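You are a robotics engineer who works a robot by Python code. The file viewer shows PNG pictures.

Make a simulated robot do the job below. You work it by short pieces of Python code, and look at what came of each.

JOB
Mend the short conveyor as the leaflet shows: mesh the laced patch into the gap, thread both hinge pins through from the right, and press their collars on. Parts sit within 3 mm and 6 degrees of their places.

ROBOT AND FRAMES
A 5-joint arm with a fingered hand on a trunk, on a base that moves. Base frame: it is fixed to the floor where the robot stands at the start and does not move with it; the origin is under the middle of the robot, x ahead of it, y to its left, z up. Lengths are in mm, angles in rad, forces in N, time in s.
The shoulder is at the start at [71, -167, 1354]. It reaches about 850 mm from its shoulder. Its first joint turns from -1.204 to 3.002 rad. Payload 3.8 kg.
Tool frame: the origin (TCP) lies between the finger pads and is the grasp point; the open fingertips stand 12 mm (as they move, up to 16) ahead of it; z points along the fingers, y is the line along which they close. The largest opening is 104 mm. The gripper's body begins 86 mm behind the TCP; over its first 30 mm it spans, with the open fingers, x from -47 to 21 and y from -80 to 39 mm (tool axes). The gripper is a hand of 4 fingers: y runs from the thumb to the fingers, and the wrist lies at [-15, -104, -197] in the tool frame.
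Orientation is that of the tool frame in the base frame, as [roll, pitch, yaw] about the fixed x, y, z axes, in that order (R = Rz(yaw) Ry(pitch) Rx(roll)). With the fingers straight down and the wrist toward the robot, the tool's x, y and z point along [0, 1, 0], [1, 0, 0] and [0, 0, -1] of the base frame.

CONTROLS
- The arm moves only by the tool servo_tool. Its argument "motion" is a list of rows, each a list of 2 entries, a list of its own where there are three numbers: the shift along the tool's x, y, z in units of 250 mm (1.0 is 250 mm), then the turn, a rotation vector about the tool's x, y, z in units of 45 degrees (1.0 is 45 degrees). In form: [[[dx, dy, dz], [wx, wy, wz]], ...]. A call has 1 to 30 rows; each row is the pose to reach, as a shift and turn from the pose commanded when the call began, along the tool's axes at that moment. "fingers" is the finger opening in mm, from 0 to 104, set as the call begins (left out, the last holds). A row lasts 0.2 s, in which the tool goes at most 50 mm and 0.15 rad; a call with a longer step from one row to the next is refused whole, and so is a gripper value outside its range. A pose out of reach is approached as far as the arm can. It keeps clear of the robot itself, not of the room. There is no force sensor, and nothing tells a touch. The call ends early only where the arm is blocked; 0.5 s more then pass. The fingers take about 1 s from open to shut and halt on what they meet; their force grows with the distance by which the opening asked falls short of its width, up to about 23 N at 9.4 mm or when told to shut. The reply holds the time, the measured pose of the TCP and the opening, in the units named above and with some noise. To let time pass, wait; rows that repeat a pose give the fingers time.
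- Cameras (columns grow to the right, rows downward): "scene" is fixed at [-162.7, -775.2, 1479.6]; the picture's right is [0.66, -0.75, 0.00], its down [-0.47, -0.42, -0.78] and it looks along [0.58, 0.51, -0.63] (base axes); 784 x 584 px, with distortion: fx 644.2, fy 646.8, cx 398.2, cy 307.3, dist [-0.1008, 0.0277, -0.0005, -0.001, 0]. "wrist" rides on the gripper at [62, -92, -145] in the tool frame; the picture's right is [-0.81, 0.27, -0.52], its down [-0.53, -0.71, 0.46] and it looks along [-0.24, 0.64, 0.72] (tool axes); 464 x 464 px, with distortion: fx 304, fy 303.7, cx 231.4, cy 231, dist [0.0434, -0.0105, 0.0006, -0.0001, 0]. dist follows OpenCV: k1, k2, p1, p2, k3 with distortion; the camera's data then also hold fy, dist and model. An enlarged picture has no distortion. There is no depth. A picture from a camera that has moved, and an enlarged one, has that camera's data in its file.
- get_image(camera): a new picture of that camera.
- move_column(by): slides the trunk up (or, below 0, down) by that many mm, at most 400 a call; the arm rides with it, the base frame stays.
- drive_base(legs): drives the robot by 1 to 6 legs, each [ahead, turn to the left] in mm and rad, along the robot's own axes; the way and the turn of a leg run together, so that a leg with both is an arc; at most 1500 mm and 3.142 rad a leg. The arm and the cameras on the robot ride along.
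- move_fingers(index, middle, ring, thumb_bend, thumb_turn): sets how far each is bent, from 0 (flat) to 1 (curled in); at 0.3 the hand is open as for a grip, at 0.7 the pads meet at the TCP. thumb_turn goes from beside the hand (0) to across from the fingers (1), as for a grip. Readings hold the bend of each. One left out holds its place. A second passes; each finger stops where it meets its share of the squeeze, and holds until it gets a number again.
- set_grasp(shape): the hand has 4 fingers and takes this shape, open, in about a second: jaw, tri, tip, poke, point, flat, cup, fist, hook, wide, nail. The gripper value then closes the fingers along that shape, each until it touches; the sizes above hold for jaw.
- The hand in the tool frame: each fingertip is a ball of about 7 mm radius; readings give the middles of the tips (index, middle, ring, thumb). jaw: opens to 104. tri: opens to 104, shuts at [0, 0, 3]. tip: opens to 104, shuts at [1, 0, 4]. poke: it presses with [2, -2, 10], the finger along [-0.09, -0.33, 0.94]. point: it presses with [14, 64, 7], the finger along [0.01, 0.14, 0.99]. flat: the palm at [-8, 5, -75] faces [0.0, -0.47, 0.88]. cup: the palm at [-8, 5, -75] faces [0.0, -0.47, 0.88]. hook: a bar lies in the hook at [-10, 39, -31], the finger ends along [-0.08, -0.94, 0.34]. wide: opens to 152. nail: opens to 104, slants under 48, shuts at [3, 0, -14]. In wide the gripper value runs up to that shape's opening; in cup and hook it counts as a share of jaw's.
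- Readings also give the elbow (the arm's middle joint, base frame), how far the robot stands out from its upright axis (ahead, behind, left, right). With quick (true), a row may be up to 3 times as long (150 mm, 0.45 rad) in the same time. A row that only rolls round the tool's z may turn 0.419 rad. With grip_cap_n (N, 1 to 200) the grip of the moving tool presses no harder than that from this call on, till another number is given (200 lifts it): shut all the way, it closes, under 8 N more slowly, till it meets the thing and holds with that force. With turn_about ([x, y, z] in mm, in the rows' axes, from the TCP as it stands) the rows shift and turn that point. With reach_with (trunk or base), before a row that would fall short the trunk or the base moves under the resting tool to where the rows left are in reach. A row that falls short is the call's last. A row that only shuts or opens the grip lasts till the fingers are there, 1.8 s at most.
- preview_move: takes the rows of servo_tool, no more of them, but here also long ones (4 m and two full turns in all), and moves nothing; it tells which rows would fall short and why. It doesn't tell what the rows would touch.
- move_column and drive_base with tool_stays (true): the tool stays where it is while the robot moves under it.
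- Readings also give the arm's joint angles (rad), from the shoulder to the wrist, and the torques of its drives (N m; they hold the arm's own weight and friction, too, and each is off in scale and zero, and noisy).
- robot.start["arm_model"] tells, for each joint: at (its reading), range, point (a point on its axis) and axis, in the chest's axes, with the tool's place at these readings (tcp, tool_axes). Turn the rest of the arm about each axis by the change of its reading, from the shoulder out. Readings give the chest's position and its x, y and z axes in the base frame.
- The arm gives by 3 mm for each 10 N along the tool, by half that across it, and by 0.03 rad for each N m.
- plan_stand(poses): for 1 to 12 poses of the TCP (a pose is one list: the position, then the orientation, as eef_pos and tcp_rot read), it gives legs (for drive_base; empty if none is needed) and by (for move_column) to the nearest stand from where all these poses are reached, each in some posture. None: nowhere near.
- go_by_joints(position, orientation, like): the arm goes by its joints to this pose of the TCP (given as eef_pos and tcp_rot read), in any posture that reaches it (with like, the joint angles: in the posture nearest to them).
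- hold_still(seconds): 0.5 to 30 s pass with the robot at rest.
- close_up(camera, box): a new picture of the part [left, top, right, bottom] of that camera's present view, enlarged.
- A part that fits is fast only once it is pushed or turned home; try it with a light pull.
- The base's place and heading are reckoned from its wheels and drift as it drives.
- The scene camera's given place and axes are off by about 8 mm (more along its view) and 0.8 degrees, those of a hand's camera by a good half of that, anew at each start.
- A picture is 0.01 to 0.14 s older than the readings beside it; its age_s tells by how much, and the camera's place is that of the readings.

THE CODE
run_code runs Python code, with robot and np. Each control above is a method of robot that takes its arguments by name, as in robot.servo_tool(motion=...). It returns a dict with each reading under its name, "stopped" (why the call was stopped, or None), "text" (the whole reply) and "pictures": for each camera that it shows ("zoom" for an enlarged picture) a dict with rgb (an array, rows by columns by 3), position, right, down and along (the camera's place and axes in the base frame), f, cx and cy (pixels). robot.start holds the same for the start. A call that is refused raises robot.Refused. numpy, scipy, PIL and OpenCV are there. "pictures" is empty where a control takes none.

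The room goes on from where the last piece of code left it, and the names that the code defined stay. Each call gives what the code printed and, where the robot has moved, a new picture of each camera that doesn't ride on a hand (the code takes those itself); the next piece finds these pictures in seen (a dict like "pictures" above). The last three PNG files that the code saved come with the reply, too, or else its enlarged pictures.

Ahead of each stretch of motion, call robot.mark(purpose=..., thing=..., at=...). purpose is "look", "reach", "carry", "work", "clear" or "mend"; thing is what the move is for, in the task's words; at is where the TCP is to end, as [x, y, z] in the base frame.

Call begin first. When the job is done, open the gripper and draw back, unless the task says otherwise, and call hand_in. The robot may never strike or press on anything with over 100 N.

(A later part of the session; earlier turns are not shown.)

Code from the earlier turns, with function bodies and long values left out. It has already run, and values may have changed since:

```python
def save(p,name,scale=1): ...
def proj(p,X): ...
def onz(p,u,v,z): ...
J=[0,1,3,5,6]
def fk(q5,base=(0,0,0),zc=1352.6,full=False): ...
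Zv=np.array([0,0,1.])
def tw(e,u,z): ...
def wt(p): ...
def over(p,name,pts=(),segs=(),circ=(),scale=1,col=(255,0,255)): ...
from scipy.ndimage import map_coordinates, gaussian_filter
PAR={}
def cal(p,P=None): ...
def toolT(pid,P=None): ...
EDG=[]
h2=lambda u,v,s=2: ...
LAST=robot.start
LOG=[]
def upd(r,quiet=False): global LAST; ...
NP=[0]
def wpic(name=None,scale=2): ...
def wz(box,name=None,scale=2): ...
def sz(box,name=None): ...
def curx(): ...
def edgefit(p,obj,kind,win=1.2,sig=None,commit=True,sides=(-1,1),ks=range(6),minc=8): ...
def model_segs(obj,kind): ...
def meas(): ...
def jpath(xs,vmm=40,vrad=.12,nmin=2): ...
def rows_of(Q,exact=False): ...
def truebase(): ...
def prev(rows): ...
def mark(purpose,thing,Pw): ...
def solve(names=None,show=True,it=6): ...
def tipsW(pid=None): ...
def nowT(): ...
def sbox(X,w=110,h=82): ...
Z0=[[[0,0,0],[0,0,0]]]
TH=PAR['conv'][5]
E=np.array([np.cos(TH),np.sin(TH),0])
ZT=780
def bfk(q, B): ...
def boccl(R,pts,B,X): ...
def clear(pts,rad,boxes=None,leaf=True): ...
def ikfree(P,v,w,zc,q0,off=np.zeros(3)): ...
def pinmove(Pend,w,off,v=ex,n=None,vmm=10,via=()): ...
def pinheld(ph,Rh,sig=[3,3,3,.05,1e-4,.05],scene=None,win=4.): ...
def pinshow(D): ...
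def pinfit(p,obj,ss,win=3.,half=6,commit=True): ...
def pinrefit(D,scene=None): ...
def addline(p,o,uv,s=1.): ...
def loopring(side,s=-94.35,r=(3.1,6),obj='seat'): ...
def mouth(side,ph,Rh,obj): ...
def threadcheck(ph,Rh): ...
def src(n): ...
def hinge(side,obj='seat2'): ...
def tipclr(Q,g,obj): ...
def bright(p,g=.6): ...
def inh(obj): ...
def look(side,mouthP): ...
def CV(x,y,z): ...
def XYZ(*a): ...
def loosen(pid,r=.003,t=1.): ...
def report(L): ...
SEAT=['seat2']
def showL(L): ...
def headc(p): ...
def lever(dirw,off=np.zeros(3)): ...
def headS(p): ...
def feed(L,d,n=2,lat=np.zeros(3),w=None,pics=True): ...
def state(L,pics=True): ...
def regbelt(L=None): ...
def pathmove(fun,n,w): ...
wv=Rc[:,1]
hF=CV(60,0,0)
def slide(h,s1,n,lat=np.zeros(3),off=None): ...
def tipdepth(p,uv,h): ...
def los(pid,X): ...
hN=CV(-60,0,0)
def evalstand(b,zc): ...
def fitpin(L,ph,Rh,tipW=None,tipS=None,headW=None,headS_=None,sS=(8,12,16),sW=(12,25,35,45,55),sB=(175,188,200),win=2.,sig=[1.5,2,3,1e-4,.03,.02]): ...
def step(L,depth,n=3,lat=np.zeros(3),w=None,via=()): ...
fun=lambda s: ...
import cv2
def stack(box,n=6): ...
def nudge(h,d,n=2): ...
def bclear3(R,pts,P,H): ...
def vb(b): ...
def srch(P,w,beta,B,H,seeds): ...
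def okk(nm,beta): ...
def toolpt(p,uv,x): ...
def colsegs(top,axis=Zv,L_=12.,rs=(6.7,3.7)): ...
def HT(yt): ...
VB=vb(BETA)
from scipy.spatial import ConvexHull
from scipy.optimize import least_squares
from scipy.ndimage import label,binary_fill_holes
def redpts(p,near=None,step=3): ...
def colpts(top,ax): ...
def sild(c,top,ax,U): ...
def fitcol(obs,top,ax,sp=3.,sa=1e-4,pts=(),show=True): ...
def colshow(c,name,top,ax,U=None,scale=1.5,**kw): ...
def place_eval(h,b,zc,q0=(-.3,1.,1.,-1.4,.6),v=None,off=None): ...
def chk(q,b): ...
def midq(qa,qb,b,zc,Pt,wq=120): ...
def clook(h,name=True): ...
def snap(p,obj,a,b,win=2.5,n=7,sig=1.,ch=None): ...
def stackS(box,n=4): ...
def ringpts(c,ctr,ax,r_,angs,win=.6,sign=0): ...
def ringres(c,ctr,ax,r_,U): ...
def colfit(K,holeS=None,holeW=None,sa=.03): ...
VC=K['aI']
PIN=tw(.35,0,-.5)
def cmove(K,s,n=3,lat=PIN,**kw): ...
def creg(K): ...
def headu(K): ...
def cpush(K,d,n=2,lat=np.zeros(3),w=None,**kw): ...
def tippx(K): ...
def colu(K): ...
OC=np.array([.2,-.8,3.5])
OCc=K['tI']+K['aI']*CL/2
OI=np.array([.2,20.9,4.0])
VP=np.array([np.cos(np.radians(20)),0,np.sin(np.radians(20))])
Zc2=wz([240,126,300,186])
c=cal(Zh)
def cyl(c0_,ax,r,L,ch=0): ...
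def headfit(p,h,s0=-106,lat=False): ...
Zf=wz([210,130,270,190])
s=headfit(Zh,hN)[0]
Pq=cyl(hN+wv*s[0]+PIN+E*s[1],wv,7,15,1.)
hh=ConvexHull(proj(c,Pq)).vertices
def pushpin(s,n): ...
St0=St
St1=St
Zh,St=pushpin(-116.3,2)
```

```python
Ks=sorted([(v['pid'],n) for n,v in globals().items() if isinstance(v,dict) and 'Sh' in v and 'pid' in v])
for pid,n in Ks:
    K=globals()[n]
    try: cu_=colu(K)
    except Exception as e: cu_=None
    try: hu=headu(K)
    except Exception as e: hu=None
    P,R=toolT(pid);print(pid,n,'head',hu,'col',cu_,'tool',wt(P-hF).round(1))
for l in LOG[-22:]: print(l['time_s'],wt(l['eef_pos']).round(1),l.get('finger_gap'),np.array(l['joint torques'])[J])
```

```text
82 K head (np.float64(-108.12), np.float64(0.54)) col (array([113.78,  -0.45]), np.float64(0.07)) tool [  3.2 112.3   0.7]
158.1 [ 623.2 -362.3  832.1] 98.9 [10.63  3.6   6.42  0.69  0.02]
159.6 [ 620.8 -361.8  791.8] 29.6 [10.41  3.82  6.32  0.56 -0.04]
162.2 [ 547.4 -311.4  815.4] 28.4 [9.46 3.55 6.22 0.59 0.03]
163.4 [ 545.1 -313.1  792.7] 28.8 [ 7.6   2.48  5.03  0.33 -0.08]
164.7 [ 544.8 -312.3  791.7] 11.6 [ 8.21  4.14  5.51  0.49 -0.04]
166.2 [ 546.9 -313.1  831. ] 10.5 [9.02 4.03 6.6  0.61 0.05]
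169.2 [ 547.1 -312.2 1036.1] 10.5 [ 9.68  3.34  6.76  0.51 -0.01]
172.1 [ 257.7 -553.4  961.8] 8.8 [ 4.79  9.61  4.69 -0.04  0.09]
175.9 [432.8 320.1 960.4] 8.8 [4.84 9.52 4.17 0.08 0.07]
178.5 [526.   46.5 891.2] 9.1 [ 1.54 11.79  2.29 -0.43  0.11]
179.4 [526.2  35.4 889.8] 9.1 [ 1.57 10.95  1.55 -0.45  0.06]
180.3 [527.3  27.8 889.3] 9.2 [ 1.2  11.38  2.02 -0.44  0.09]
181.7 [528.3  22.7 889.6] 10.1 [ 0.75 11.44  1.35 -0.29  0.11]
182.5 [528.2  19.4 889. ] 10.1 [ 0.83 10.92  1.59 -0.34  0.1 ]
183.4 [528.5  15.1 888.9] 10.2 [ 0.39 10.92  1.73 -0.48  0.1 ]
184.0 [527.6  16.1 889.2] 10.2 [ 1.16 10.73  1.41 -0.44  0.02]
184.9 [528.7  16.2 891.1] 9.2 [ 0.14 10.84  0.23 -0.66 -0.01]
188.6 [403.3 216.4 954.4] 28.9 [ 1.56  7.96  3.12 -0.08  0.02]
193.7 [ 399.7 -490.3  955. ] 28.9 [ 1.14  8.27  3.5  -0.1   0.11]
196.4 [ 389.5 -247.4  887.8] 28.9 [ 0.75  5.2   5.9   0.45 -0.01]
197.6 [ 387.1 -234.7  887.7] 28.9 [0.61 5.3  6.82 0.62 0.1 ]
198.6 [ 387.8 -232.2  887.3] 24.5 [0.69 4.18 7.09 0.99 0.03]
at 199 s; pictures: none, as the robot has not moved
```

```python
c=cal(Zc2);print([wt(onz(c,*h2(u,v,1.5),779.5)).round(1) for u,v in((260,246),(500,331),(690,402))],wt(onz(c,*h2(363,319,1.5),792.2)).round(1),wt(PAR['col2'][:3]),ZT)
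Sw=sz(sbox(PAR['col2'][:3],80,60));over(cal(Sw),'a.png',pts=[PAR['col2'][:3]],segs=[(tw(798,-330,779.5),tw(798,-180,779.5))],scale=1.3)
C2=PAR['col2'][:3].copy();tb=truebase();Pp=C2-Zv*3.5
zs=np.arange(1100,1400,10.);B=np.array([[*tb,z] for z in zs])
for beta in (-50,-45,-40,-37,-33,-28,-20):
    b=srch(Pp,-Zv,beta,B,HT(14),[[.5,.3,1.,0,0],[.7,.6,.8,-1,1],[.7,.2,1.,1,-1],[.5,.6,.6,.5,.5],[.9,.5,.8,-.5,0]])
    for i in np.argsort(-b['sc'])[:2]: print(beta,zs[i],b['q'][i].round(2),'m',b['m'][i].round(2),'ca',b['ca'][i].round(),'ch',b['ch'][i].round(1),'y',wt(b['R'][i][:,1]).round(2),'sc',b['sc'][i].round(1))
```

```text
[array([ 797.5, -231. ,  779.5]), array([ 798.3, -270.4,  779.5]), array([ 797.8, -301.7,  779.5])] [ 759.9 -249.   792.2] [ 761.305 -249.215  792.183] 780
-50 1200.0 [ 0.59  0.5   0.79 -0.46  1.58] m 0.49 ca 29.0 ch -0.2 y [ 0.7  -0.71 -0.  ] sc -0.7
-50 1190.0 [ 0.58  0.5   0.84 -0.5   1.59] m 0.54 ca 28.0 ch -0.2 y [ 0.7  -0.72 -0.  ] sc -0.7
-45 1140.0 [ 0.6   0.53  1.03 -0.79  1.56] m 0.73 ca 21.0 ch 3.6 y [ 0.67 -0.74 -0.  ] sc 10.9
-45 1180.0 [ 0.61  0.5   0.88 -0.64  1.53] m 0.58 ca 26.0 ch 3.6 y [ 0.69 -0.72 -0.  ] sc 10.9
-40 1230.0 [ 0.72  0.47  0.55 -0.47  1.39] m 0.25 ca 32.0 ch 7.5 y [ 0.73 -0.69 -0.  ] sc 22.5
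-40 1210.0 [ 0.68  0.48  0.7  -0.58  1.42] m 0.4 ca 29.0 ch 7.5 y [ 0.72 -0.7  -0.  ] sc 22.5
-37 1190.0 [ 0.69  0.49  0.78 -0.72  1.39] m 0.48 ca 29.0 ch 9.5 y [ 0.71 -0.7  -0.  ] sc 28.6
-37 1200.0 [ 0.7   0.48  0.73 -0.67  1.38] m 0.43 ca 30.0 ch 9.2 y [ 0.72 -0.69 -0.  ] sc 27.7
-33 1170.0 [ 0.72  0.49  0.82 -0.84  1.32] m 0.52 ca 30.0 ch 7.7 y [ 0.72 -0.69 -0.  ] sc 23.0
-33 1160.0 [ 0.72  0.5   0.86 -0.88  1.33] m 0.56 ca 29.0 ch 7.5 y [ 0.72 -0.7  -0.  ] sc 22.4
-28 1110.0 [ 0.8   0.51  0.94 -1.08  1.23] m 0.64 ca 26.0 ch 5.5 y [ 0.73 -0.69 -0.  ] sc 16.4
-28 1100.0 [ 0.8   0.51  0.96 -1.11  1.23] m 0.66 ca 25.0 ch 5.3 y [ 0.72 -0.69 -0.  ] sc 15.9
-20 1100.0 [ 0.9   0.5   0.84 -1.14  1.01] m 0.54 ca 30.0 ch -0.7 y [ 0.8 -0.6 -0. ] sc -2.2
-20 1110.0 [ 0.89  0.5   0.82 -1.11  1.02] m 0.52 ca 34.0 ch -0.8 y [ 0.8 -0.6 -0. ] sc -2.5
at 199 s; pictures: a.png
```

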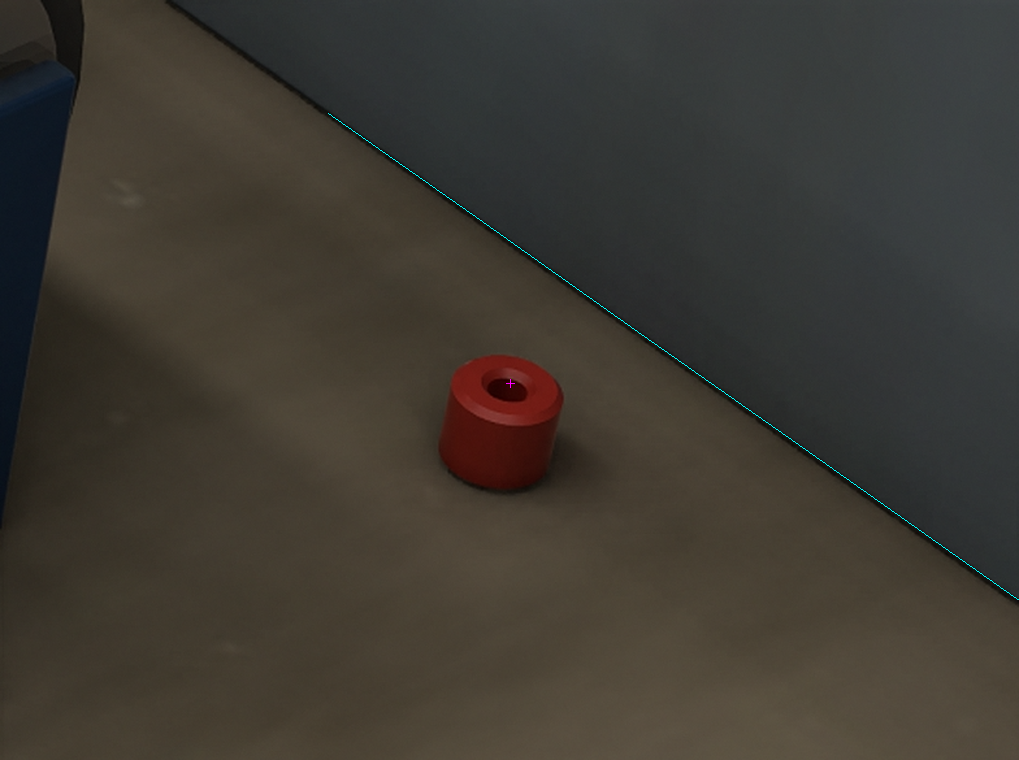

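```python
VB2=vb(-37);ZP=1190.;tb=truebase();zc=curx()[5]
xp,err,Rp_,pp_=ikfree(Pp,VB2,-Zv,ZP,[.69,.49,.78,-.72,1.39],off=OC);print(xp.round(2),err)
def clr(x):
    p,R_,pts,_=bfk(np.array([x[:5]]),np.array([[*truebase(),x[5]]]));ca,ch=bclear3(R_,pts,p,HT(14));tips=np.array([p[0]+R_[0]@np.array(t) for t in([0,21,4],[0,-22,4])])
    return wt(p[0]).round().tolist(),int(ca[0]),round(ch[0],1),round(clear(tips,8).min(),1)
for d in [(-45,-25,35),(-40,-10,40),(-35,-15,30),(-30,-10,30),(-30,0,45)]:
    xh,err,R_,p_=ikfree(Pp+tw(*d),VB2,-Zv,ZP,xp,off=OC);p,R_,pts,_=bfk(np.array([xh[:5]]),np.array([[*tb,ZP]]));print(d,xh.round(2),clr(xh),boccl(R_,pts,np.array([[*tb,ZP]]),C2).round(),boccl(R_,pts,np.array([[*tb,ZP]]),p[0]).round())
p,R_,pts,_=bfk(np.array([xp[:5]]),np.array([[*tb,ZP]]));print('pick',clr(xp),boccl(R_,pts,np.array([[*tb,ZP]]),C2).round(),[wt(a).round() for a in pts[0]])
H=HT(14);print([(i,round(float(clear(p[0]+R_[0]@h[:3],h[3])[0]),1)) for i,h in enumerate(H)])
xh,err,R_,p_=ikfree(Pp+tw(-35,-15,35),VB2,-Zv,ZP,xp,off=OC)
xr,err,_,_=ikfree(hN-wv*145+Zv*18,VP,wv,zc,curx(),off=OI)
xu=np.r_[xh[:5],zc];Q=jpath([xr,xu])
for q in Q: print(q.round(2),clr(q))
```

```text
[   0.69    0.49    0.78   -0.72    1.39 1190.  ] 2.767938129503562e-13
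(-45, -25, 35) [   0.47    0.57    1.24   -1.03    1.57 1190.  ] ([715.0, -276.0, 826.0], 51, np.float64(22.6), np.float64(22.9)) [4.] [-0.]
(-40, -10, 40) [   0.5     0.54    1.22   -1.02    1.53 1190.  ] ([720.0, -261.0, 831.0], 51, np.float64(8.3), np.float64(11.6)) [14.] [-1.]
(-35, -15, 30) [   0.51    0.54    1.17   -0.97    1.52 1190.  ] ([725.0, -266.0, 821.0], 46, np.float64(14.0), np.float64(18.7)) [5.] [-2.]
(-30, -10, 30) [   0.54    0.53    1.13   -0.95    1.5  1190.  ] ([730.0, -261.0, 821.0], 46, np.float64(11.4), np.float64(19.0)) [6.] [-3.]
(-30, 0, 45) [   0.55    0.53    1.17   -1.      1.49 1190.  ] ([730.0, -251.0, 836.0], 55, np.float64(3.6), np.float64(12.1)) [20.] [-2.]
pick ([760.0, -251.0, 791.0], 28, np.float64(9.5), np.float64(0.2)) [-10.] [array([  14., -238., 1190.]), array([  51., -297., 1190.]), array([ 316., -321.,  978.]), array([ 594., -272.,  940.]), array([ 636., -276.,  905.])]
[(0, 13.3), (1, 9.5), (2, 24.5), (3, 20.6), (4, 28.8), (5, 9.8), (6, 19.5), (7, 36.8), (8, 31.0), (9, 12.0), (10, 11.6), (11, 10.5), (12, 41.5), (13, 28.4), (14, 21.1), (15, 25.5)]
[  -0.51    0.59    2.02   -0.7     1.16 1383.7 ] ([388.0, -248.0, 897.0], 158, np.float64(15.2), np.float64(8.9))
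[  -0.55    0.67    2.04   -0.69    1.24 1383.7 ] ([387.0, -260.0, 906.0], 172, np.float64(29.7), np.float64(21.9))
[  -0.55    0.67    2.04   -0.69    1.27 1383.7 ] ([388.0, -259.0, 907.0], 172, np.float64(30.2), np.float64(21.9))
[  -0.55    0.67    2.04   -0.7     1.31 1383.7 ] ([390.0, -259.0, 907.0], 172, np.float64(30.8), np.float64(22.3))
[  -0.53    0.67    2.03   -0.7     1.35 1383.7 ] ([395.0, -260.0, 907.0], 171, np.float64(31.9), np.float64(23.5))
[  -0.51    0.66    2.01   -0.71    1.39 1383.7 ] ([405.0, -261.0, 907.0], 169, np.float64(34.1), np.float64(22.4))
[  -0.47    0.66    1.97   -0.73    1.42 1383.7 ] ([421.0, -264.0, 906.0], 167, np.float64(29.9), np.float64(20.6))
[  -0.42    0.66    1.92   -0.75    1.45 1383.7 ] ([443.0, -268.0, 906.0], 164, np.float64(31.2), np.float64(23.3))
[  -0.34    0.65    1.86   -0.77    1.47 1383.7 ] ([473.0, -272.0, 907.0], 162, np.float64(41.0), np.float64(40.7))
[  -0.24    0.64    1.78   -0.8     1.49 1383.7 ] ([509.0, -276.0, 912.0], 155, np.float64(53.1), np.float64(42.7))
[  -0.12    0.62    1.68   -0.84    1.5  1383.7 ] ([551.0, -280.0, 921.0], 153, np.float64(48.2), np.float64(39.1))
[   0.01    0.61    1.58   -0.87    1.51 1383.7 ] ([594.0, -281.0, 936.0], 161, np.float64(63.1), np.float64(56.8))
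[   0.15    0.59    1.46   -0.91    1.52 1383.7 ] ([636.0, -281.0, 955.0], 179, np.float64(78.8), np.float64(67.8))
[   0.29    0.57    1.35   -0.94    1.52 1383.7 ] ([674.0, -277.0, 977.0], 193, np.float64(95.4), np.float64(83.6))
[   0.42    0.56    1.25   -0.97    1.52 1383.7 ] ([704.0, -272.0, 1000.0], 213, np.float64(67.0), np.float64(69.7))
[   0.52    0.55    1.18   -0.99    1.52 1383.7 ] ([725.0, -266.0, 1020.0], 194, np.float64(47.1), np.float64(49.1))
at 199 s; pictures: none, as the robot has not moved
```

```python
xh,err,R_,p_=ikfree(Pp+tw(-28,-26,32),VB2,-Zv,ZP,xp,off=OC);print(xh.round(2),clr(xh))
xr,err,_,_=ikfree(hN-wv*150+Zv*40+E*25,VP,wv,zc,curx(),off=OI)
xu=np.r_[xh[:5],zc];Q=jpath([xr,xu])
for q in Q: print(q.round(2),clr(q))
rows=rows_of(Q,exact=True);print(prev(rows))
print([clr(np.r_[xh[:5],z]) for z in (1300,1250,1220,1190,1180)])
```

```text
[   0.53    0.56    1.13   -0.96    1.53 1190.  ] ([732.0, -277.0, 823.0], 54, np.float64(26.2), np.float64(31.6))
[  -0.5     0.6     2.01   -0.7     1.16 1383.7 ] ([396.0, -247.0, 902.0], 158, np.float64(17.5), np.float64(8.2))
[  -0.52    0.71    2.04   -0.7     1.26 1383.7 ] ([407.0, -261.0, 920.0], 180, np.float64(41.4), np.float64(27.8))
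[  -0.53    0.75    2.05   -0.7     1.32 1383.7 ] ([412.0, -264.0, 928.0], 188, np.float64(47.5), np.float64(33.6))
[  -0.52    0.75    2.04   -0.7     1.36 1383.7 ] ([417.0, -264.0, 929.0], 188, np.float64(46.7), np.float64(33.1))
[  -0.49    0.75    2.02   -0.71    1.4  1383.7 ] ([430.0, -266.0, 931.0], 187, np.float64(47.3), np.float64(34.4))
[  -0.44    0.75    1.98   -0.73    1.43 1383.7 ] ([452.0, -270.0, 933.0], 186, np.float64(50.3), np.float64(39.5))
[  -0.36    0.74    1.91   -0.75    1.46 1383.7 ] ([483.0, -276.0, 937.0], 185, np.float64(64.4), np.float64(57.3))
[  -0.26    0.72    1.82   -0.77    1.48 1383.7 ] ([523.0, -283.0, 943.0], 178, np.float64(70.3), np.float64(56.9))
[  -0.13    0.7     1.72   -0.81    1.5  1383.7 ] ([567.0, -291.0, 952.0], 177, np.float64(76.3), np.float64(66.4))
[   0.01    0.68    1.59   -0.84    1.51 1383.7 ] ([612.0, -298.0, 963.0], 184, np.float64(96.4), np.float64(86.3))
[   0.16    0.64    1.46   -0.88    1.52 1383.7 ] ([653.0, -300.0, 977.0], 196, np.float64(106.7), np.float64(96.4))
[   0.31    0.61    1.33   -0.91    1.53 1383.7 ] ([688.0, -296.0, 991.0], 205, np.float64(82.7), np.float64(85.0))
[   0.44    0.58    1.22   -0.94    1.53 1383.7 ] ([715.0, -287.0, 1005.0], 208, np.float64(57.5), np.float64(59.3))
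[   0.53    0.56    1.13   -0.96    1.53 1383.7 ] ([732.0, -277.0, 1017.0], 188, np.float64(40.8), np.float64(42.4))
every row is in reach
[([732.0, -277.0, 933.0], 151, np.float64(40.8), np.float64(42.4)), ([732.0, -277.0, 883.0], 105, np.float64(40.7), np.float64(37.4)), ([732.0, -277.0, 853.0], 78, np.float64(26.7), np.float64(31.6)), ([732.0, -277.0, 823.0], 54, np.float64(26.2), np.float64(31.6)), ([732.0, -277.0, 813.0], 46, np.float64(26.2), np.float64(22.2))]
at 199 s; pictures: scene
```

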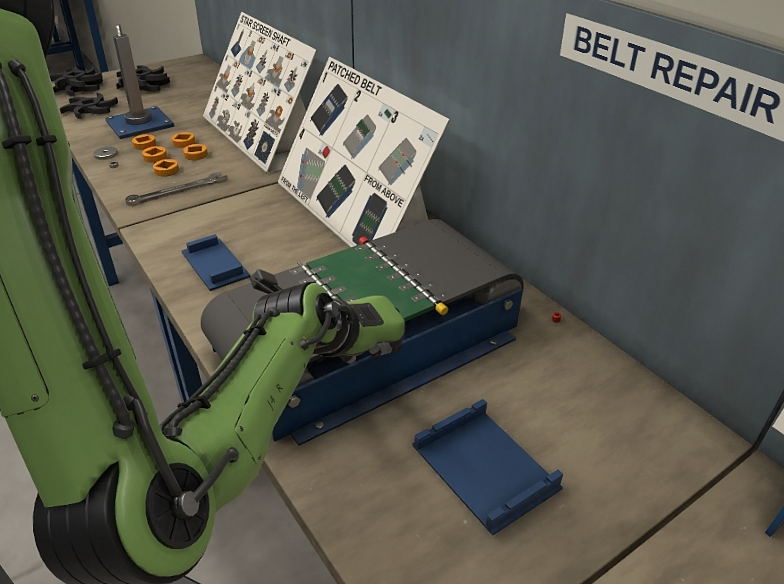

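```python
x0_,err,_,_=ikfree(hN-wv*127,VP,wv,zc,curx(),off=OI)
Q2=np.vstack([x0_,Q[:2]*.5+Q[1:3]*.5*0+Q[:2]*.5,Q[3:]]);Q2[1]=ikfree(hN-wv*139+Zv*12+E*7,VP,wv,zc,curx(),off=OI)[0]
print([clr(q)[0] for q in Q2[:5]]);rows=rows_of(Q2,exact=True);print(prev(rows))
mark('reach','second collar',fk(xh[:5],truebase(),ZP)[0])
r=upd(robot.servo_tool(motion=rows));wp=wpic();print(wt(nowT()[0]))
assert r['stopped'] is None and np.abs(curx()[:5]-xh[:5]).max()<.05
r=upd(robot.move_column(by=float(ZP-curx()[5])));wp=wpic();pid=NP[0];print(wt(nowT()[0]))
over(cal(wp),'b.png',pts=[C2]+list(tipsW()),scale=2)
Sc=sz(sbox(C2+tw(-15,-12,18),110,82));over(cal(Sc),'a.png',pts=[C2]+list(tipsW()),scale=1.4)
St=sz(sbox(hN+wv*105,48,36),'c.png')
```

```text
[[387.0, -242.0, 889.0], [394.0, -254.0, 900.0], [407.0, -261.0, 920.0], [417.0, -264.0, 929.0], [430.0, -266.0, 931.0]]
every row is in reach
t 202.0 stop None tcp(e,u,z) [ 730.7 -275.6 1018.7] rot [3.139, -0.647, 0.454] gap 28.0 
  q [0.529, 0.553, 0.0, 1.147, 0.0, -0.97, 1.525] chest [-140.4, -154.7, 1383.7] base [-141.0, -154.4, 0.29] 
  tips [[-0.3, 21.1, 4.2], [-8.1, -3.7, -47.1], [-25.1, -7.0, -56.0], [-0.1, -22.1, 3.7]] bend [0.59, 0.93, 0.95, 0.6, 1.0] tq [8.6, 7.23, 0.15, 6.49, 0.0, 0.6, 0.05]
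[ 730.25  -272.519 1019.548]
t 204.8 stop None tcp(e,u,z) [ 729.9 -275.6  827.3] rot [3.138, -0.649, 0.453] gap 28.0 
  q [0.529, 0.553, 0.0, 1.14, 0.0, -0.962, 1.525] chest [-140.7, -153.1, 1191.6] base [-141.0, -154.4, 0.29] 
  tips [[-0.3, 21.1, 4.2], [-8.1, -3.7, -47.1], [-25.1, -7.0, -56.0], [-0.1, -22.1, 3.7]] bend [0.59, 0.93, 0.95, 0.6, 1.0] tq [8.66, 6.6, 0.13, 5.89, 0.0, 0.62, 0.04]
[ 730.395 -272.169  826.811]
at 205 s; pictures: scene, b.png, a.png, c.png
```

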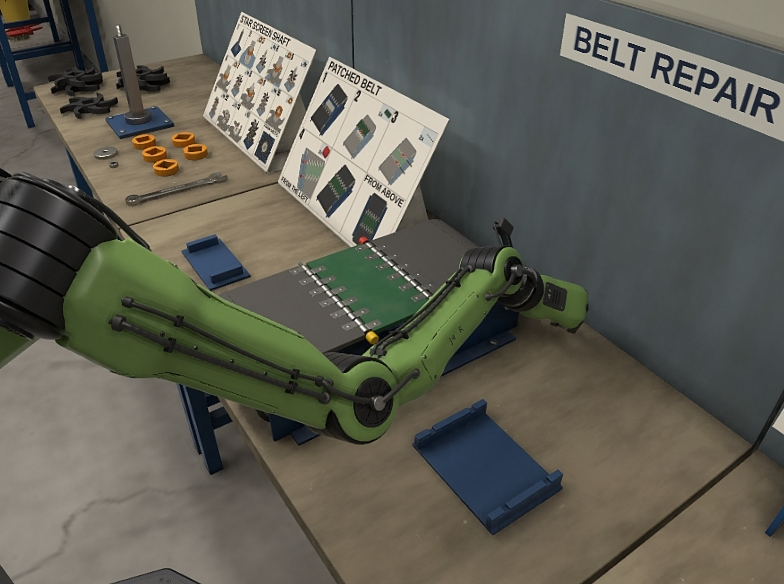

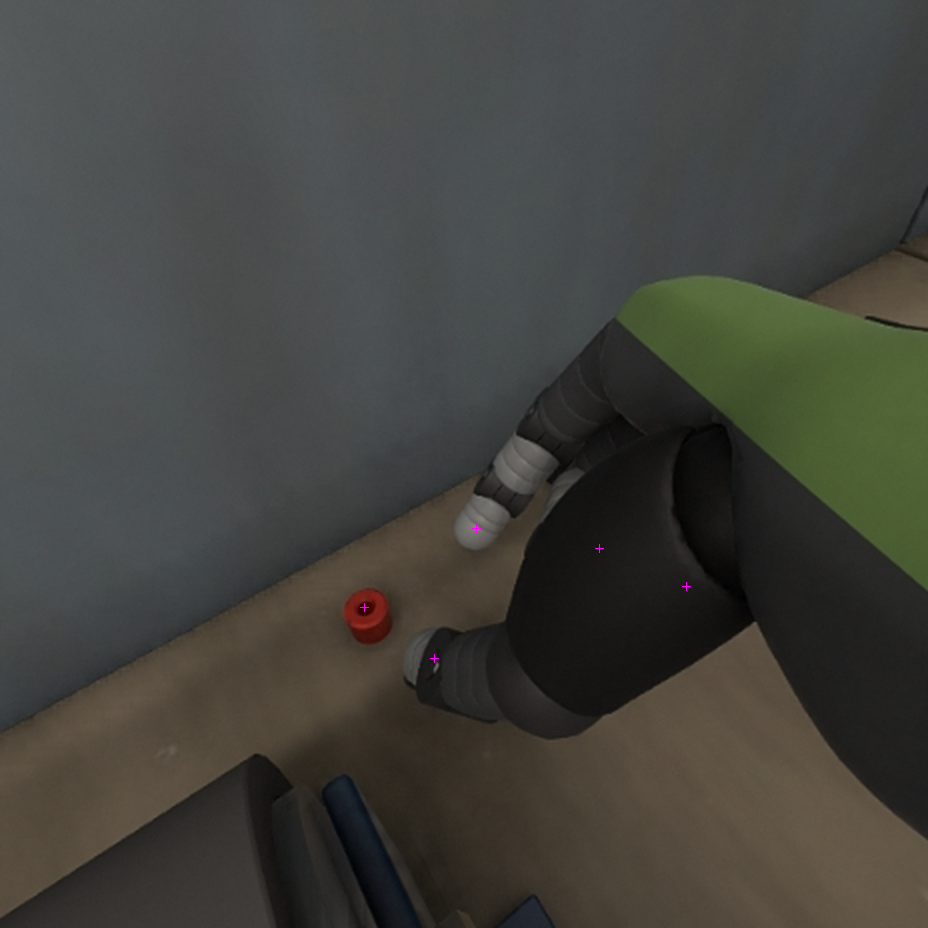

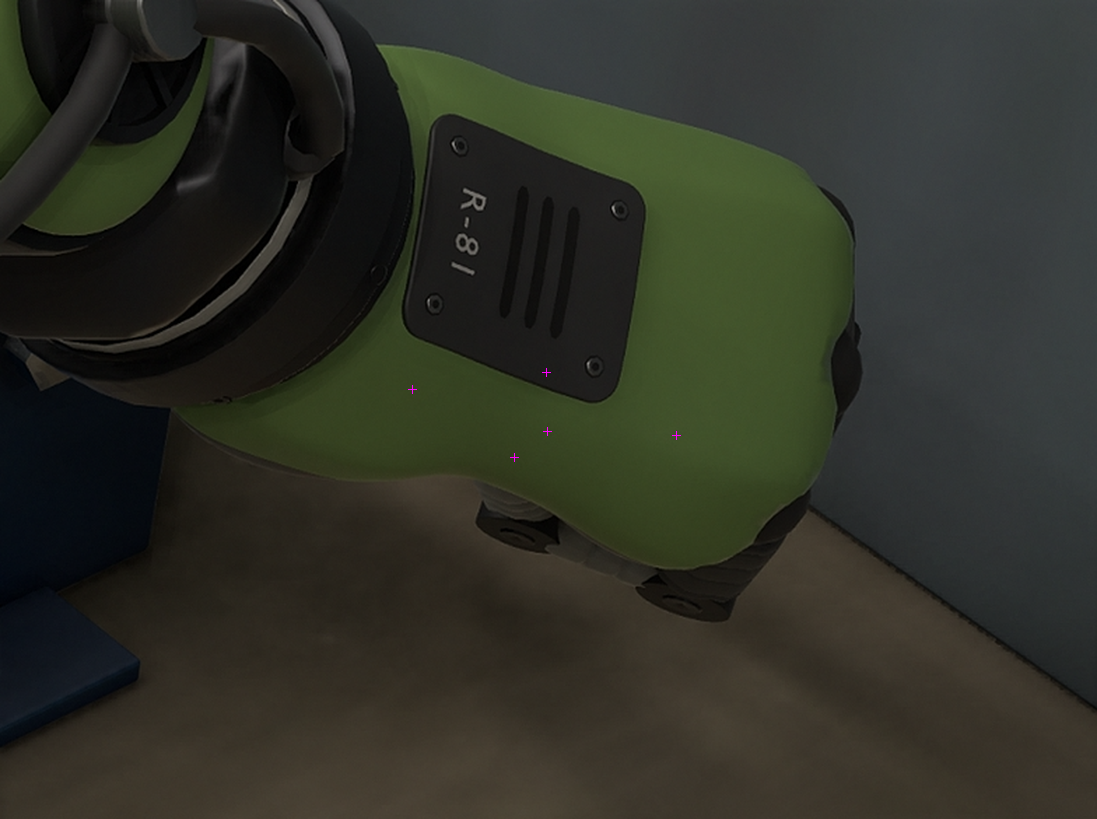

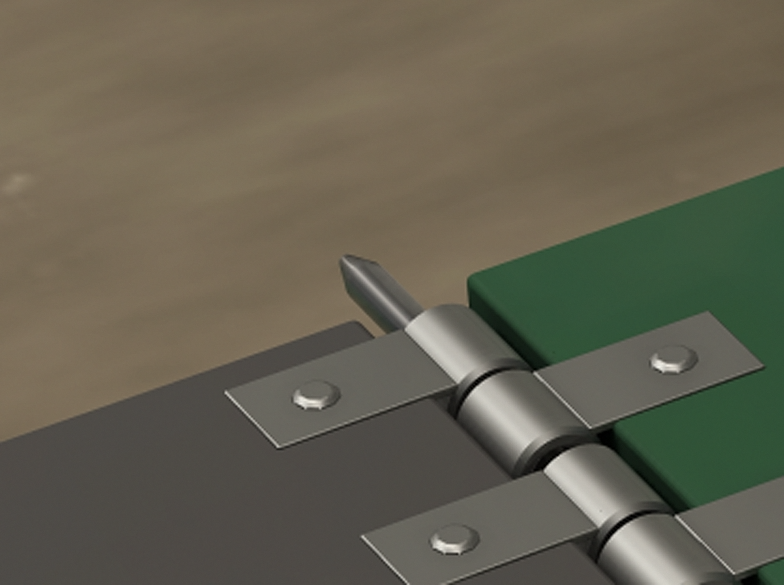

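```python
Zc=wz([145,270,225,350]);c=cal(Zc);U=redpts(Zc)
t_,a_=fitcol([(c,U)],C2,-Zv,sp=3.);print(wt(t_).round(2),wt(C2).round(2))
o=c['position'];d=t_-o;tz=o+d*(792.4-o[2])/d[2];print('at table height',wt(tz).round(2))
colshow(c,'a.png',t_,a_)
print('wall',[wt(onz(cal(wp),*h2(u,v),779.5)).round(1) for u,v in((4,731),(250,596),(470,477))])
```

```text
inliers [(137, 144)] shift [-0.041 -0.219 -0.388 -0.    -0.   ] sd [0.23 0.1  0.42 0.   0.  ]
[ 761.32 -249.44  791.79] [ 761.3  -249.22  792.18]
at table height [ 760.94 -249.38  792.4 ]
wall [array([ 798. , -135.7,  779.5]), array([ 798.6, -217.6,  779.5]), array([ 798.6, -315.9,  779.5])]
at 205 s; pictures: a.png
```

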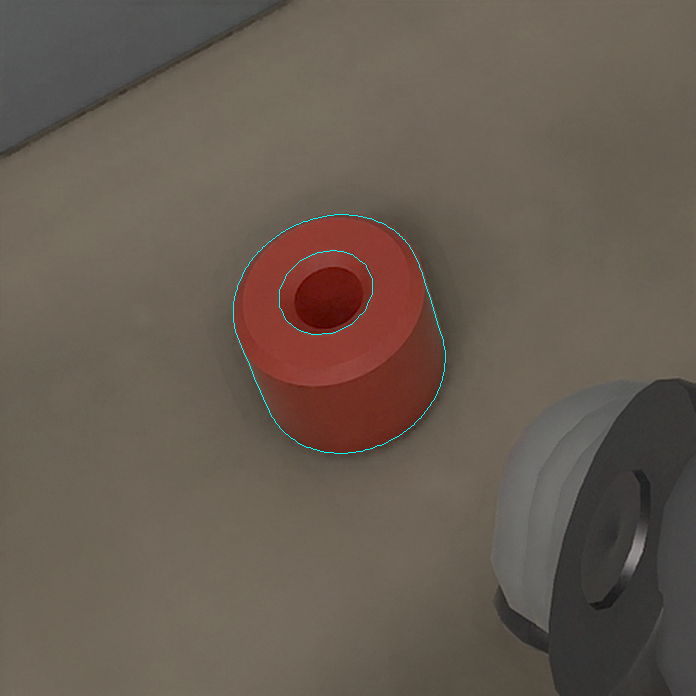

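```python
C2=t_.copy();Pp=C2-Zv*3.5
rows,Q=pinmove(Pp+Zv*15,-Zv,OC,v=VB2,n=5);print([clr(q) for q in Q],prev(rows))
r=upd(robot.servo_tool(motion=rows));wp=wpic();P,R=nowT()
Zc=wz([185,255,275,345]);c=cal(Zc);U=redpts(Zc);t_,a_=fitcol([(c,U)],C2,-Zv,sp=3.);print(wt(t_).round(2),'pinch pt - collar top',wt(P+R@OC-t_).round(2),'axis',wt(R@VB2).round(3))
colshow(c,'a.png',t_,a_,circ=[(tipsW()[0],7),(tipsW()[3],8.2)]);save(bright(wp),'b.png',2)
```

```text
n 5 end [   0.68    0.5     0.83   -0.76    1.4  1191.6 ] marg 0.53 z [ 0.43  0.43 -0.8 ]
[([735.0, -269.0, 824.0], 51, np.float64(19.3), np.float64(27.4)), ([742.0, -264.0, 819.0], 48, np.float64(14.9), np.float64(25.8)), ([750.0, -259.0, 814.0], 44, np.float64(11.3), np.float64(22.4)), ([757.0, -254.0, 809.0], 39, np.float64(10.4), np.float64(17.1)), ([761.0, -251.0, 806.0], 36, np.float64(9.6), np.float64(12.7))] every row is in reach
t 206.2 stop None tcp(e,u,z) [ 761.5 -254.   807.4] rot [-3.137, -0.647, 0.513] gap 28.0 
  q [0.684, 0.496, 0.0, 0.831, 0.0, -0.766, 1.401] chest [-140.4, -153.2, 1191.5] base [-141.0, -154.4, 0.29] 
  tips [[-0.3, 21.1, 4.2], [-8.1, -3.7, -47.1], [-25.1, -7.0, -56.0], [-0.1, -22.1, 3.7]] bend [0.59, 0.93, 0.95, 0.6, 1.0] tq [9.73, 6.42, 0.21, 6.77, 0.02, 0.51, 0.06]
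inliers [(79, 126)] shift [-1.135  1.033  2.501 -0.    -0.   ] sd [0.39 0.29 0.78 0.   0.  ]
[ 759.96 -248.73  794.3 ] pinch pt - collar top [ 1.23 -0.06  9.52] axis [-0.002  0.004 -1.   ]
at 206 s; pictures: scene, a.png, b.png
```

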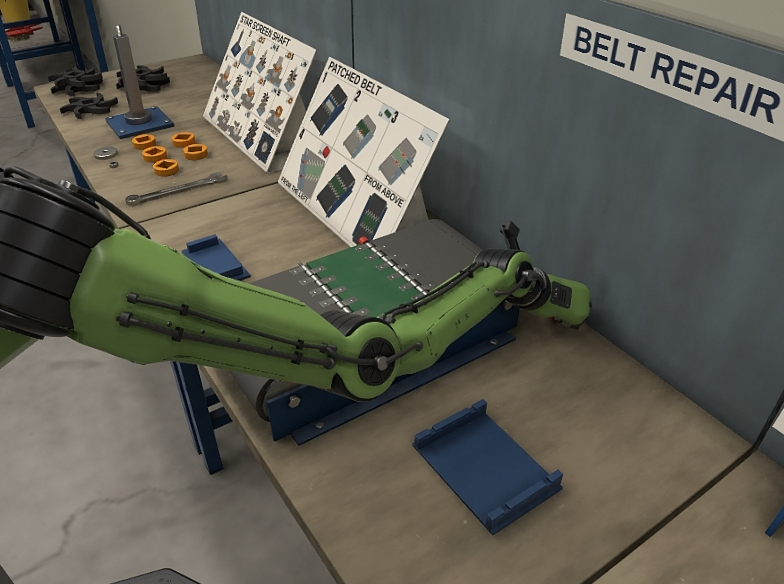

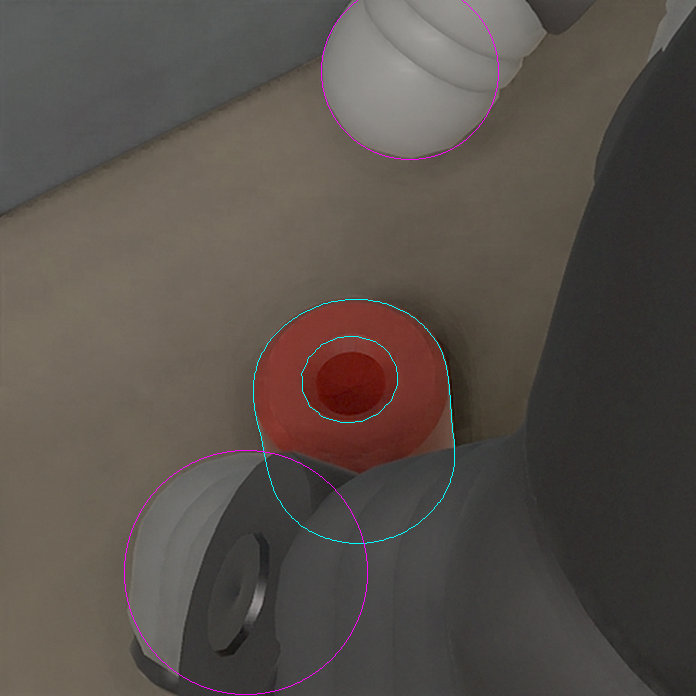

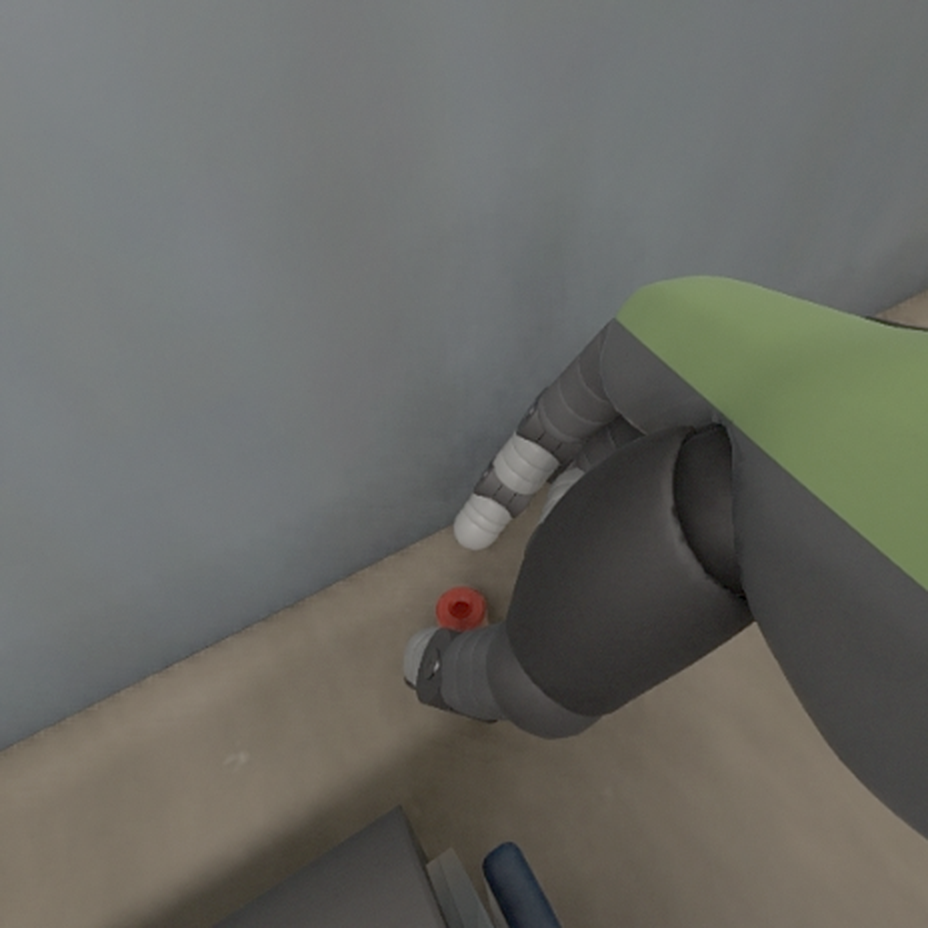

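```python
Ut=U[U[:,1]<290];t_,a_=fitcol([(c,Ut)],C2,-Zv,sp=3.);print(wt(t_).round(2))
o=c['position'];d=t_-o;tz=o+d*(792.0-o[2])/d[2];print('at table height',wt(tz).round(2),'pinch - top',wt(P+R@OC-tz).round(2),'tool',(R.T@(tz-P)).round(2))
print('tips z',[round(t[2],1) for t in tipsW()],'wall',[wt(onz(cal(wp),*h2(u,v),779.5)).round(1) for u,v in((4,747),(250,624),(440,529))])
print(VC,OCc)
```

```text
inliers [(77, 82)] shift [-1.261  1.125  2.747 -0.    -0.   ] sd [0.33 0.25 0.66 0.   0.  ]
[ 759.82 -248.67  794.54]
at table height [ 761.15 -249.2   792.  ] pinch - top [ 0.03  0.42 11.81] tool [-7.17 -0.48 12.74]
tips z [np.float64(802.9), np.float64(839.2), np.float64(836.1), np.float64(803.6)] wall [array([ 799. , -121. ,  779.5]), array([ 798.9, -191.5,  779.5]), array([ 798.9, -260.8,  779.5])]
[-0.448  0.009  0.894] [-1.065 -1.531  4.813]
at 206 s; pictures: none, as the robot has not moved
```

```python
print(VB,np.degrees(np.arcsin(VB[0])))
tb=truebase();e0,u0,_=wt([tb[0],tb[1],0]);print(e0,u0)
for beta in (-27,-32,-37,-42):
  best=[]
  for hd in range(80,112,4):
    for z in (1380,1410,1440,1470):
        o=place_eval(hN,(tb[0],tb[1],TH+np.radians(hd)),z,q0=(-.4,.9,1.1,-1.6,1.),v=vb(beta),off=np.array([-1,-1,4.8]))
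        if max(a[1] for a in o)<.3: best.append((min(a[2] for a in o),hd,z,o))
  best.sort(key=lambda a:-a[0])
  for m,hd,z,o in best[:3]: print(beta,hd,z,round(m,2),o[0][0].round(2),'ca',round(o[0][3]),'ch',round(o[0][4],1),'y',o[0][5].round(2),'occ',round(o[0][6]))
```

```text
[-0.454  0.     0.891] -26.999999999999996
-98.06150009459816 -187.41826395716413
-27 100 1470 0.28 [-0.04  0.61  0.85 -1.73  0.94] ca 164 ch 14.8 y [ 0.97 -0.   -0.23] occ 74
-27 104 1470 0.27 [-0.11  0.62  0.85 -1.74  1.08] ca 160 ch 14.8 y [ 0.99 -0.   -0.11] occ 74
-27 108 1470 0.26 [-0.16  0.62  0.82 -1.74  1.2 ] ca 155 ch 14.6 y [ 1. -0.  0.] occ 74
-32 92 1470 0.29 [ 0.06  0.58  0.91 -1.72  0.8 ] ca 170 ch 14.5 y [ 0.93 -0.   -0.37] occ 75
-32 96 1470 0.27 [-0.04  0.61  0.96 -1.74  0.95] ca 166 ch 14.5 y [ 0.97 -0.   -0.25] occ 75
-32 100 1470 0.25 [-0.11  0.62  0.98 -1.75  1.09] ca 161 ch 14.5 y [ 0.99 -0.   -0.13] occ 75
-37 88 1470 0.28 [ 0.07  0.57  0.98 -1.72  0.81] ca 172 ch 14.1 y [ 0.93 -0.   -0.38] occ 76
-37 92 1470 0.27 [-0.02  0.59  1.05 -1.74  0.95] ca 167 ch 14.1 y [ 0.96 -0.   -0.26] occ 76
-37 96 1470 0.26 [-0.11  0.61  1.08 -1.75  1.09] ca 163 ch 14.1 y [ 0.99 -0.   -0.15] occ 76
-42 84 1470 0.29 [ 0.1   0.54  1.04 -1.71  0.81] ca 173 ch 13.7 y [ 0.92 -0.   -0.39] occ 77
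-42 88 1470 0.28 [-0.01  0.58  1.12 -1.73  0.95] ca 169 ch 13.7 y [ 0.96 -0.   -0.28] occ 77
-42 92 1470 0.27 [-0.1   0.6   1.16 -1.74  1.09] ca 165 ch 13.7 y [ 0.98 -0.   -0.18] occ 77
at 206 s; pictures: none, as the robot has not moved
```

```python
C2=tz.copy();rows,Q=pinmove(P+R@OC+tw(0,-.3,-14.6),-Zv,OC,v=VB2,n=4);print(clr(Q[-1]))
r=upd(robot.servo_tool(motion=rows));wp=wpic();P,R=nowT()
Zc=wz([185,250,275,340]);c=cal(Zc);U=redpts(Zc);t_,a_=fitcol([(c,U)],C2,-Zv,sp=3.);print(wt(t_).round(2),'pinch pt - collar top',wt(P+R@OC-t_).round(2),'axis',wt(R@VB2).round(3))
o=c['position'];d=t_-o;tz=o+d*(792.0-o[2])/d[2];print('at table height',wt(tz).round(2),'pinch - top',wt(P+R@OC-tz).round(2),'tool',(R.T@(tz-P)).round(2))
colshow(c,'a.png',t_,a_,circ=[(tipsW()[0],7),(tipsW()[3],8.2)])
```

```text
n 4 end [   0.69    0.49    0.77   -0.7     1.38 1191.5 ] marg 0.47 z [ 0.42  0.43 -0.8 ]
([760.0, -251.0, 790.0], 27, np.float64(8.6), np.float64(-1.0))
t 207.4 stop None tcp(e,u,z) [ 761.8 -256.2  792.4] rot [3.136, -0.647, 0.536] gap 28.0 
  q [0.696, 0.489, 0.0, 0.759, 0.0, -0.695, 1.381] chest [-141.2, -153.1, 1191.6] base [-141.0, -154.4, 0.29] 
  tips [[-0.3, 21.1, 4.2], [-8.1, -3.7, -47.1], [-25.1, -7.0, -56.0], [1.3, -23.0, 3.4]] bend [0.59, 0.93, 0.95, 0.59, 1.0] tq [8.97, 4.72, 0.17, 5.04, 0.01, 0.45, -0.04]
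inliers [(133, 156)] shift [-1.492 -0.273  0.585 -0.    -0.   ] sd [0.19 0.13 0.38 0.   0.  ]
[ 759.78 -249.84  792.58] pinch pt - collar top [ 0.74 -0.46 -2.78] axis [ 0.003 -0.    -1.   ]
at table height [ 760.12 -249.97  792.  ] pinch - top [ 0.4  -0.33 -2.2 ] tool [ 1.49 -1.31  1.72]
at 207 s; pictures: scene, a.png
```

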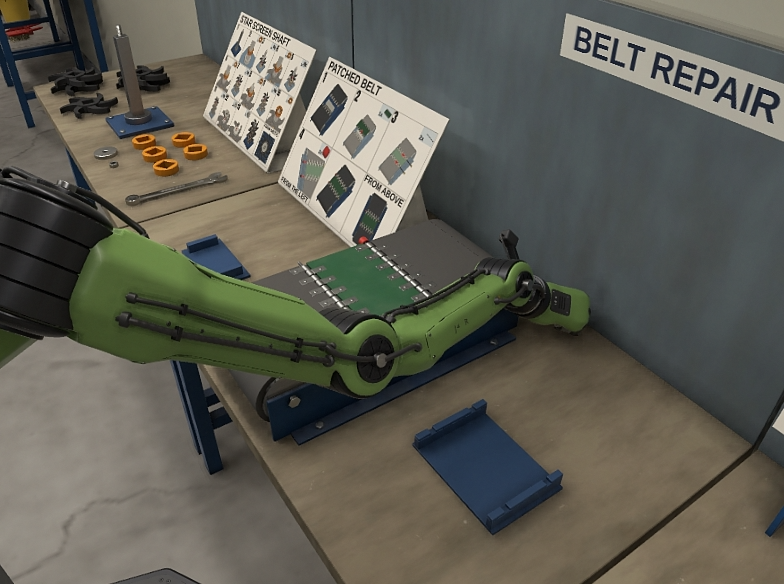

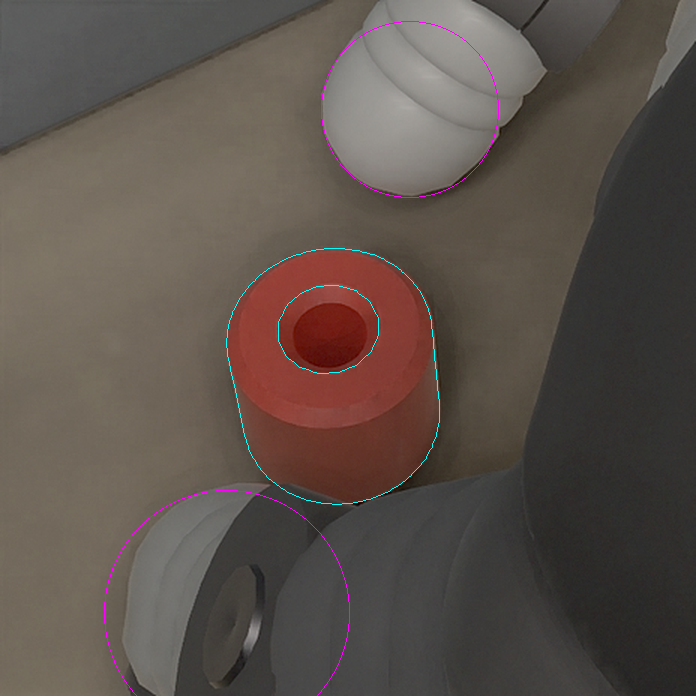

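```python
r=upd(robot.servo_tool(motion=Z0,fingers=0,grip_cap_n=7));wp=wpic();P,R=nowT()
Zc=wz([185,250,275,340]);c=cal(Zc);U=redpts(Zc);t_,a_=fitcol([(c,U)],C2,-Zv,sp=2.,sa=.03);print(wt(t_).round(2),wt(a_).round(3),'tool',(R.T@(t_-P)).round(2),(R.T@a_).round(3))
colshow(c,'a.png',t_,a_,circ=[(tipsW()[0],7),(tipsW()[3],8.2)])
```

```text
t 208.5 stop None tcp(e,u,z) [ 761.3 -253.2  792. ] rot [3.139, -0.65, 0.534] gap 8.0 
  q [0.696, 0.489, 0.0, 0.759, 0.0, -0.693, 1.382] chest [-140.8, -153.0, 1191.5] base [-141.0, -154.4, 0.29] 
  tips [[1.4, 11.0, 4.8], [-8.2, -4.2, -47.9], [-25.1, -7.0, -56.0], [0.8, -14.3, 3.2]] bend [0.65, 0.93, 0.95, 0.66, 1.0] tq [8.53, 6.14, 0.11, 4.88, 0.01, 0.27, -0.11]
inliers [(73, 124)] shift [-1.4    0.652  2.34  -0.03  -0.019] sd [0.45 0.33 0.75 0.03 0.02]
[ 759.63 -248.92  794.34] [-0.023  0.027 -0.999] tool [ 1.52 -1.46 -0.74] [-0.601 -0.037  0.799]
at 208 s; pictures: scene, a.png
```

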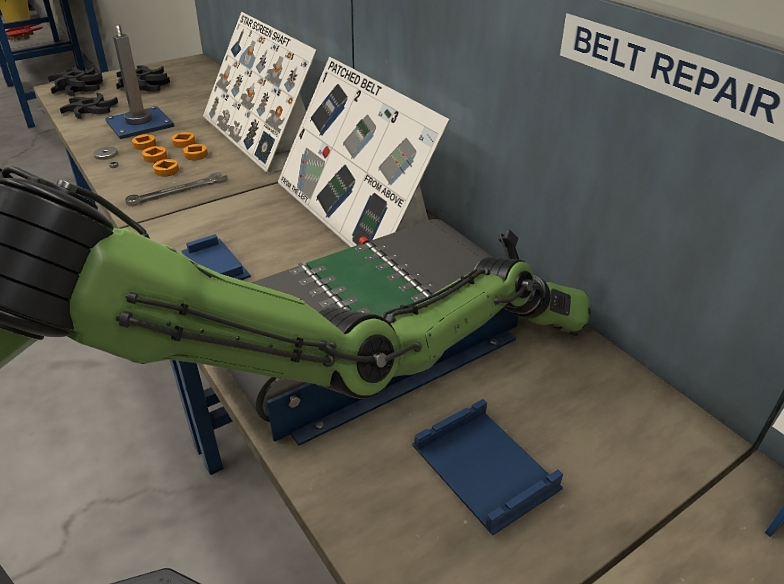

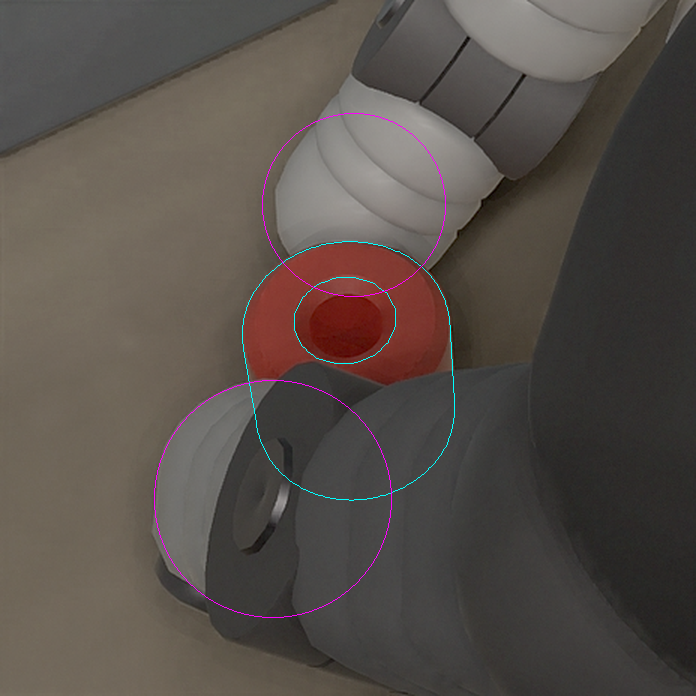

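```python
for l in LOG:
    if 163<l['time_s']<186 or l['time_s']>207: print(l['time_s'],l['finger_gap'],l['fingertips'][0],l['fingertips'][3],l['bend'])
Zd=wz([200,265,262,327]);save(bright(Zd),'a.png',2)
save(bright(K['Zc']),'b.png',2)
Sd=sz(sbox(C2,60,45));save(bright(Sd,.5),'c.png',1.2)
```

```text
163.4 28.8 [0.0, 22.3, 4.3] [0.6, -22.7, 2.6] [0.58, 0.93, 0.95, 0.58, 1.0]
164.7 11.6 [0.8, 9.7, 4.3] [1.9, -13.9, 3.4] [0.68, 0.95, 0.97, 0.65, 1.0]
166.2 10.5 [0.8, 9.7, 4.3] [0.8, -14.3, 2.7] [0.67, 0.99, 1.0, 0.65, 1.0]
169.2 10.5 [0.8, 9.7, 4.3] [0.8, -14.3, 2.7] [0.67, 0.99, 1.0, 0.65, 1.0]
172.1 8.8 [0.8, 9.7, 4.3] [1.4, -14.6, 2.7] [0.67, 0.99, 1.0, 0.66, 1.0]
175.9 8.8 [0.8, 9.7, 4.3] [1.4, -14.6, 2.7] [0.67, 0.99, 1.0, 0.66, 1.0]
178.5 9.1 [0.8, 9.7, 4.3] [1.1, -14.0, 3.1] [0.67, 1.0, 1.0, 0.66, 1.0]
179.4 9.1 [0.8, 9.7, 4.3] [1.1, -14.0, 3.1] [0.67, 1.0, 1.0, 0.66, 1.0]
180.3 9.2 [0.8, 9.7, 4.3] [1.1, -14.0, 3.1] [0.67, 0.99, 1.0, 0.66, 1.0]
181.7 10.1 [0.8, 9.7, 4.3] [1.1, -14.0, 3.1] [0.67, 0.99, 1.0, 0.65, 1.0]
182.5 10.1 [0.8, 9.7, 4.3] [1.1, -14.0, 3.1] [0.67, 0.99, 1.0, 0.65, 1.0]
183.4 10.2 [0.8, 9.7, 4.3] [1.1, -14.0, 3.1] [0.67, 0.99, 1.0, 0.65, 1.0]
184.0 10.2 [0.8, 9.7, 4.3] [1.1, -14.0, 3.1] [0.67, 0.99, 1.0, 0.65, 1.0]
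184.9 9.2 [0.8, 9.7, 4.3] [1.1, -14.0, 3.1] [0.67, 0.99, 1.0, 0.65, 1.0]
207.4 28.0 [-0.3, 21.1, 4.2] [1.3, -23.0, 3.4] [0.59, 0.93, 0.95, 0.59, 1.0]
208.5 8.0 [1.4, 11.0, 4.8] [0.8, -14.3, 3.2] [0.65, 0.93, 0.95, 0.66, 1.0]
at 208 s; pictures: a.png, b.png, c.png
```

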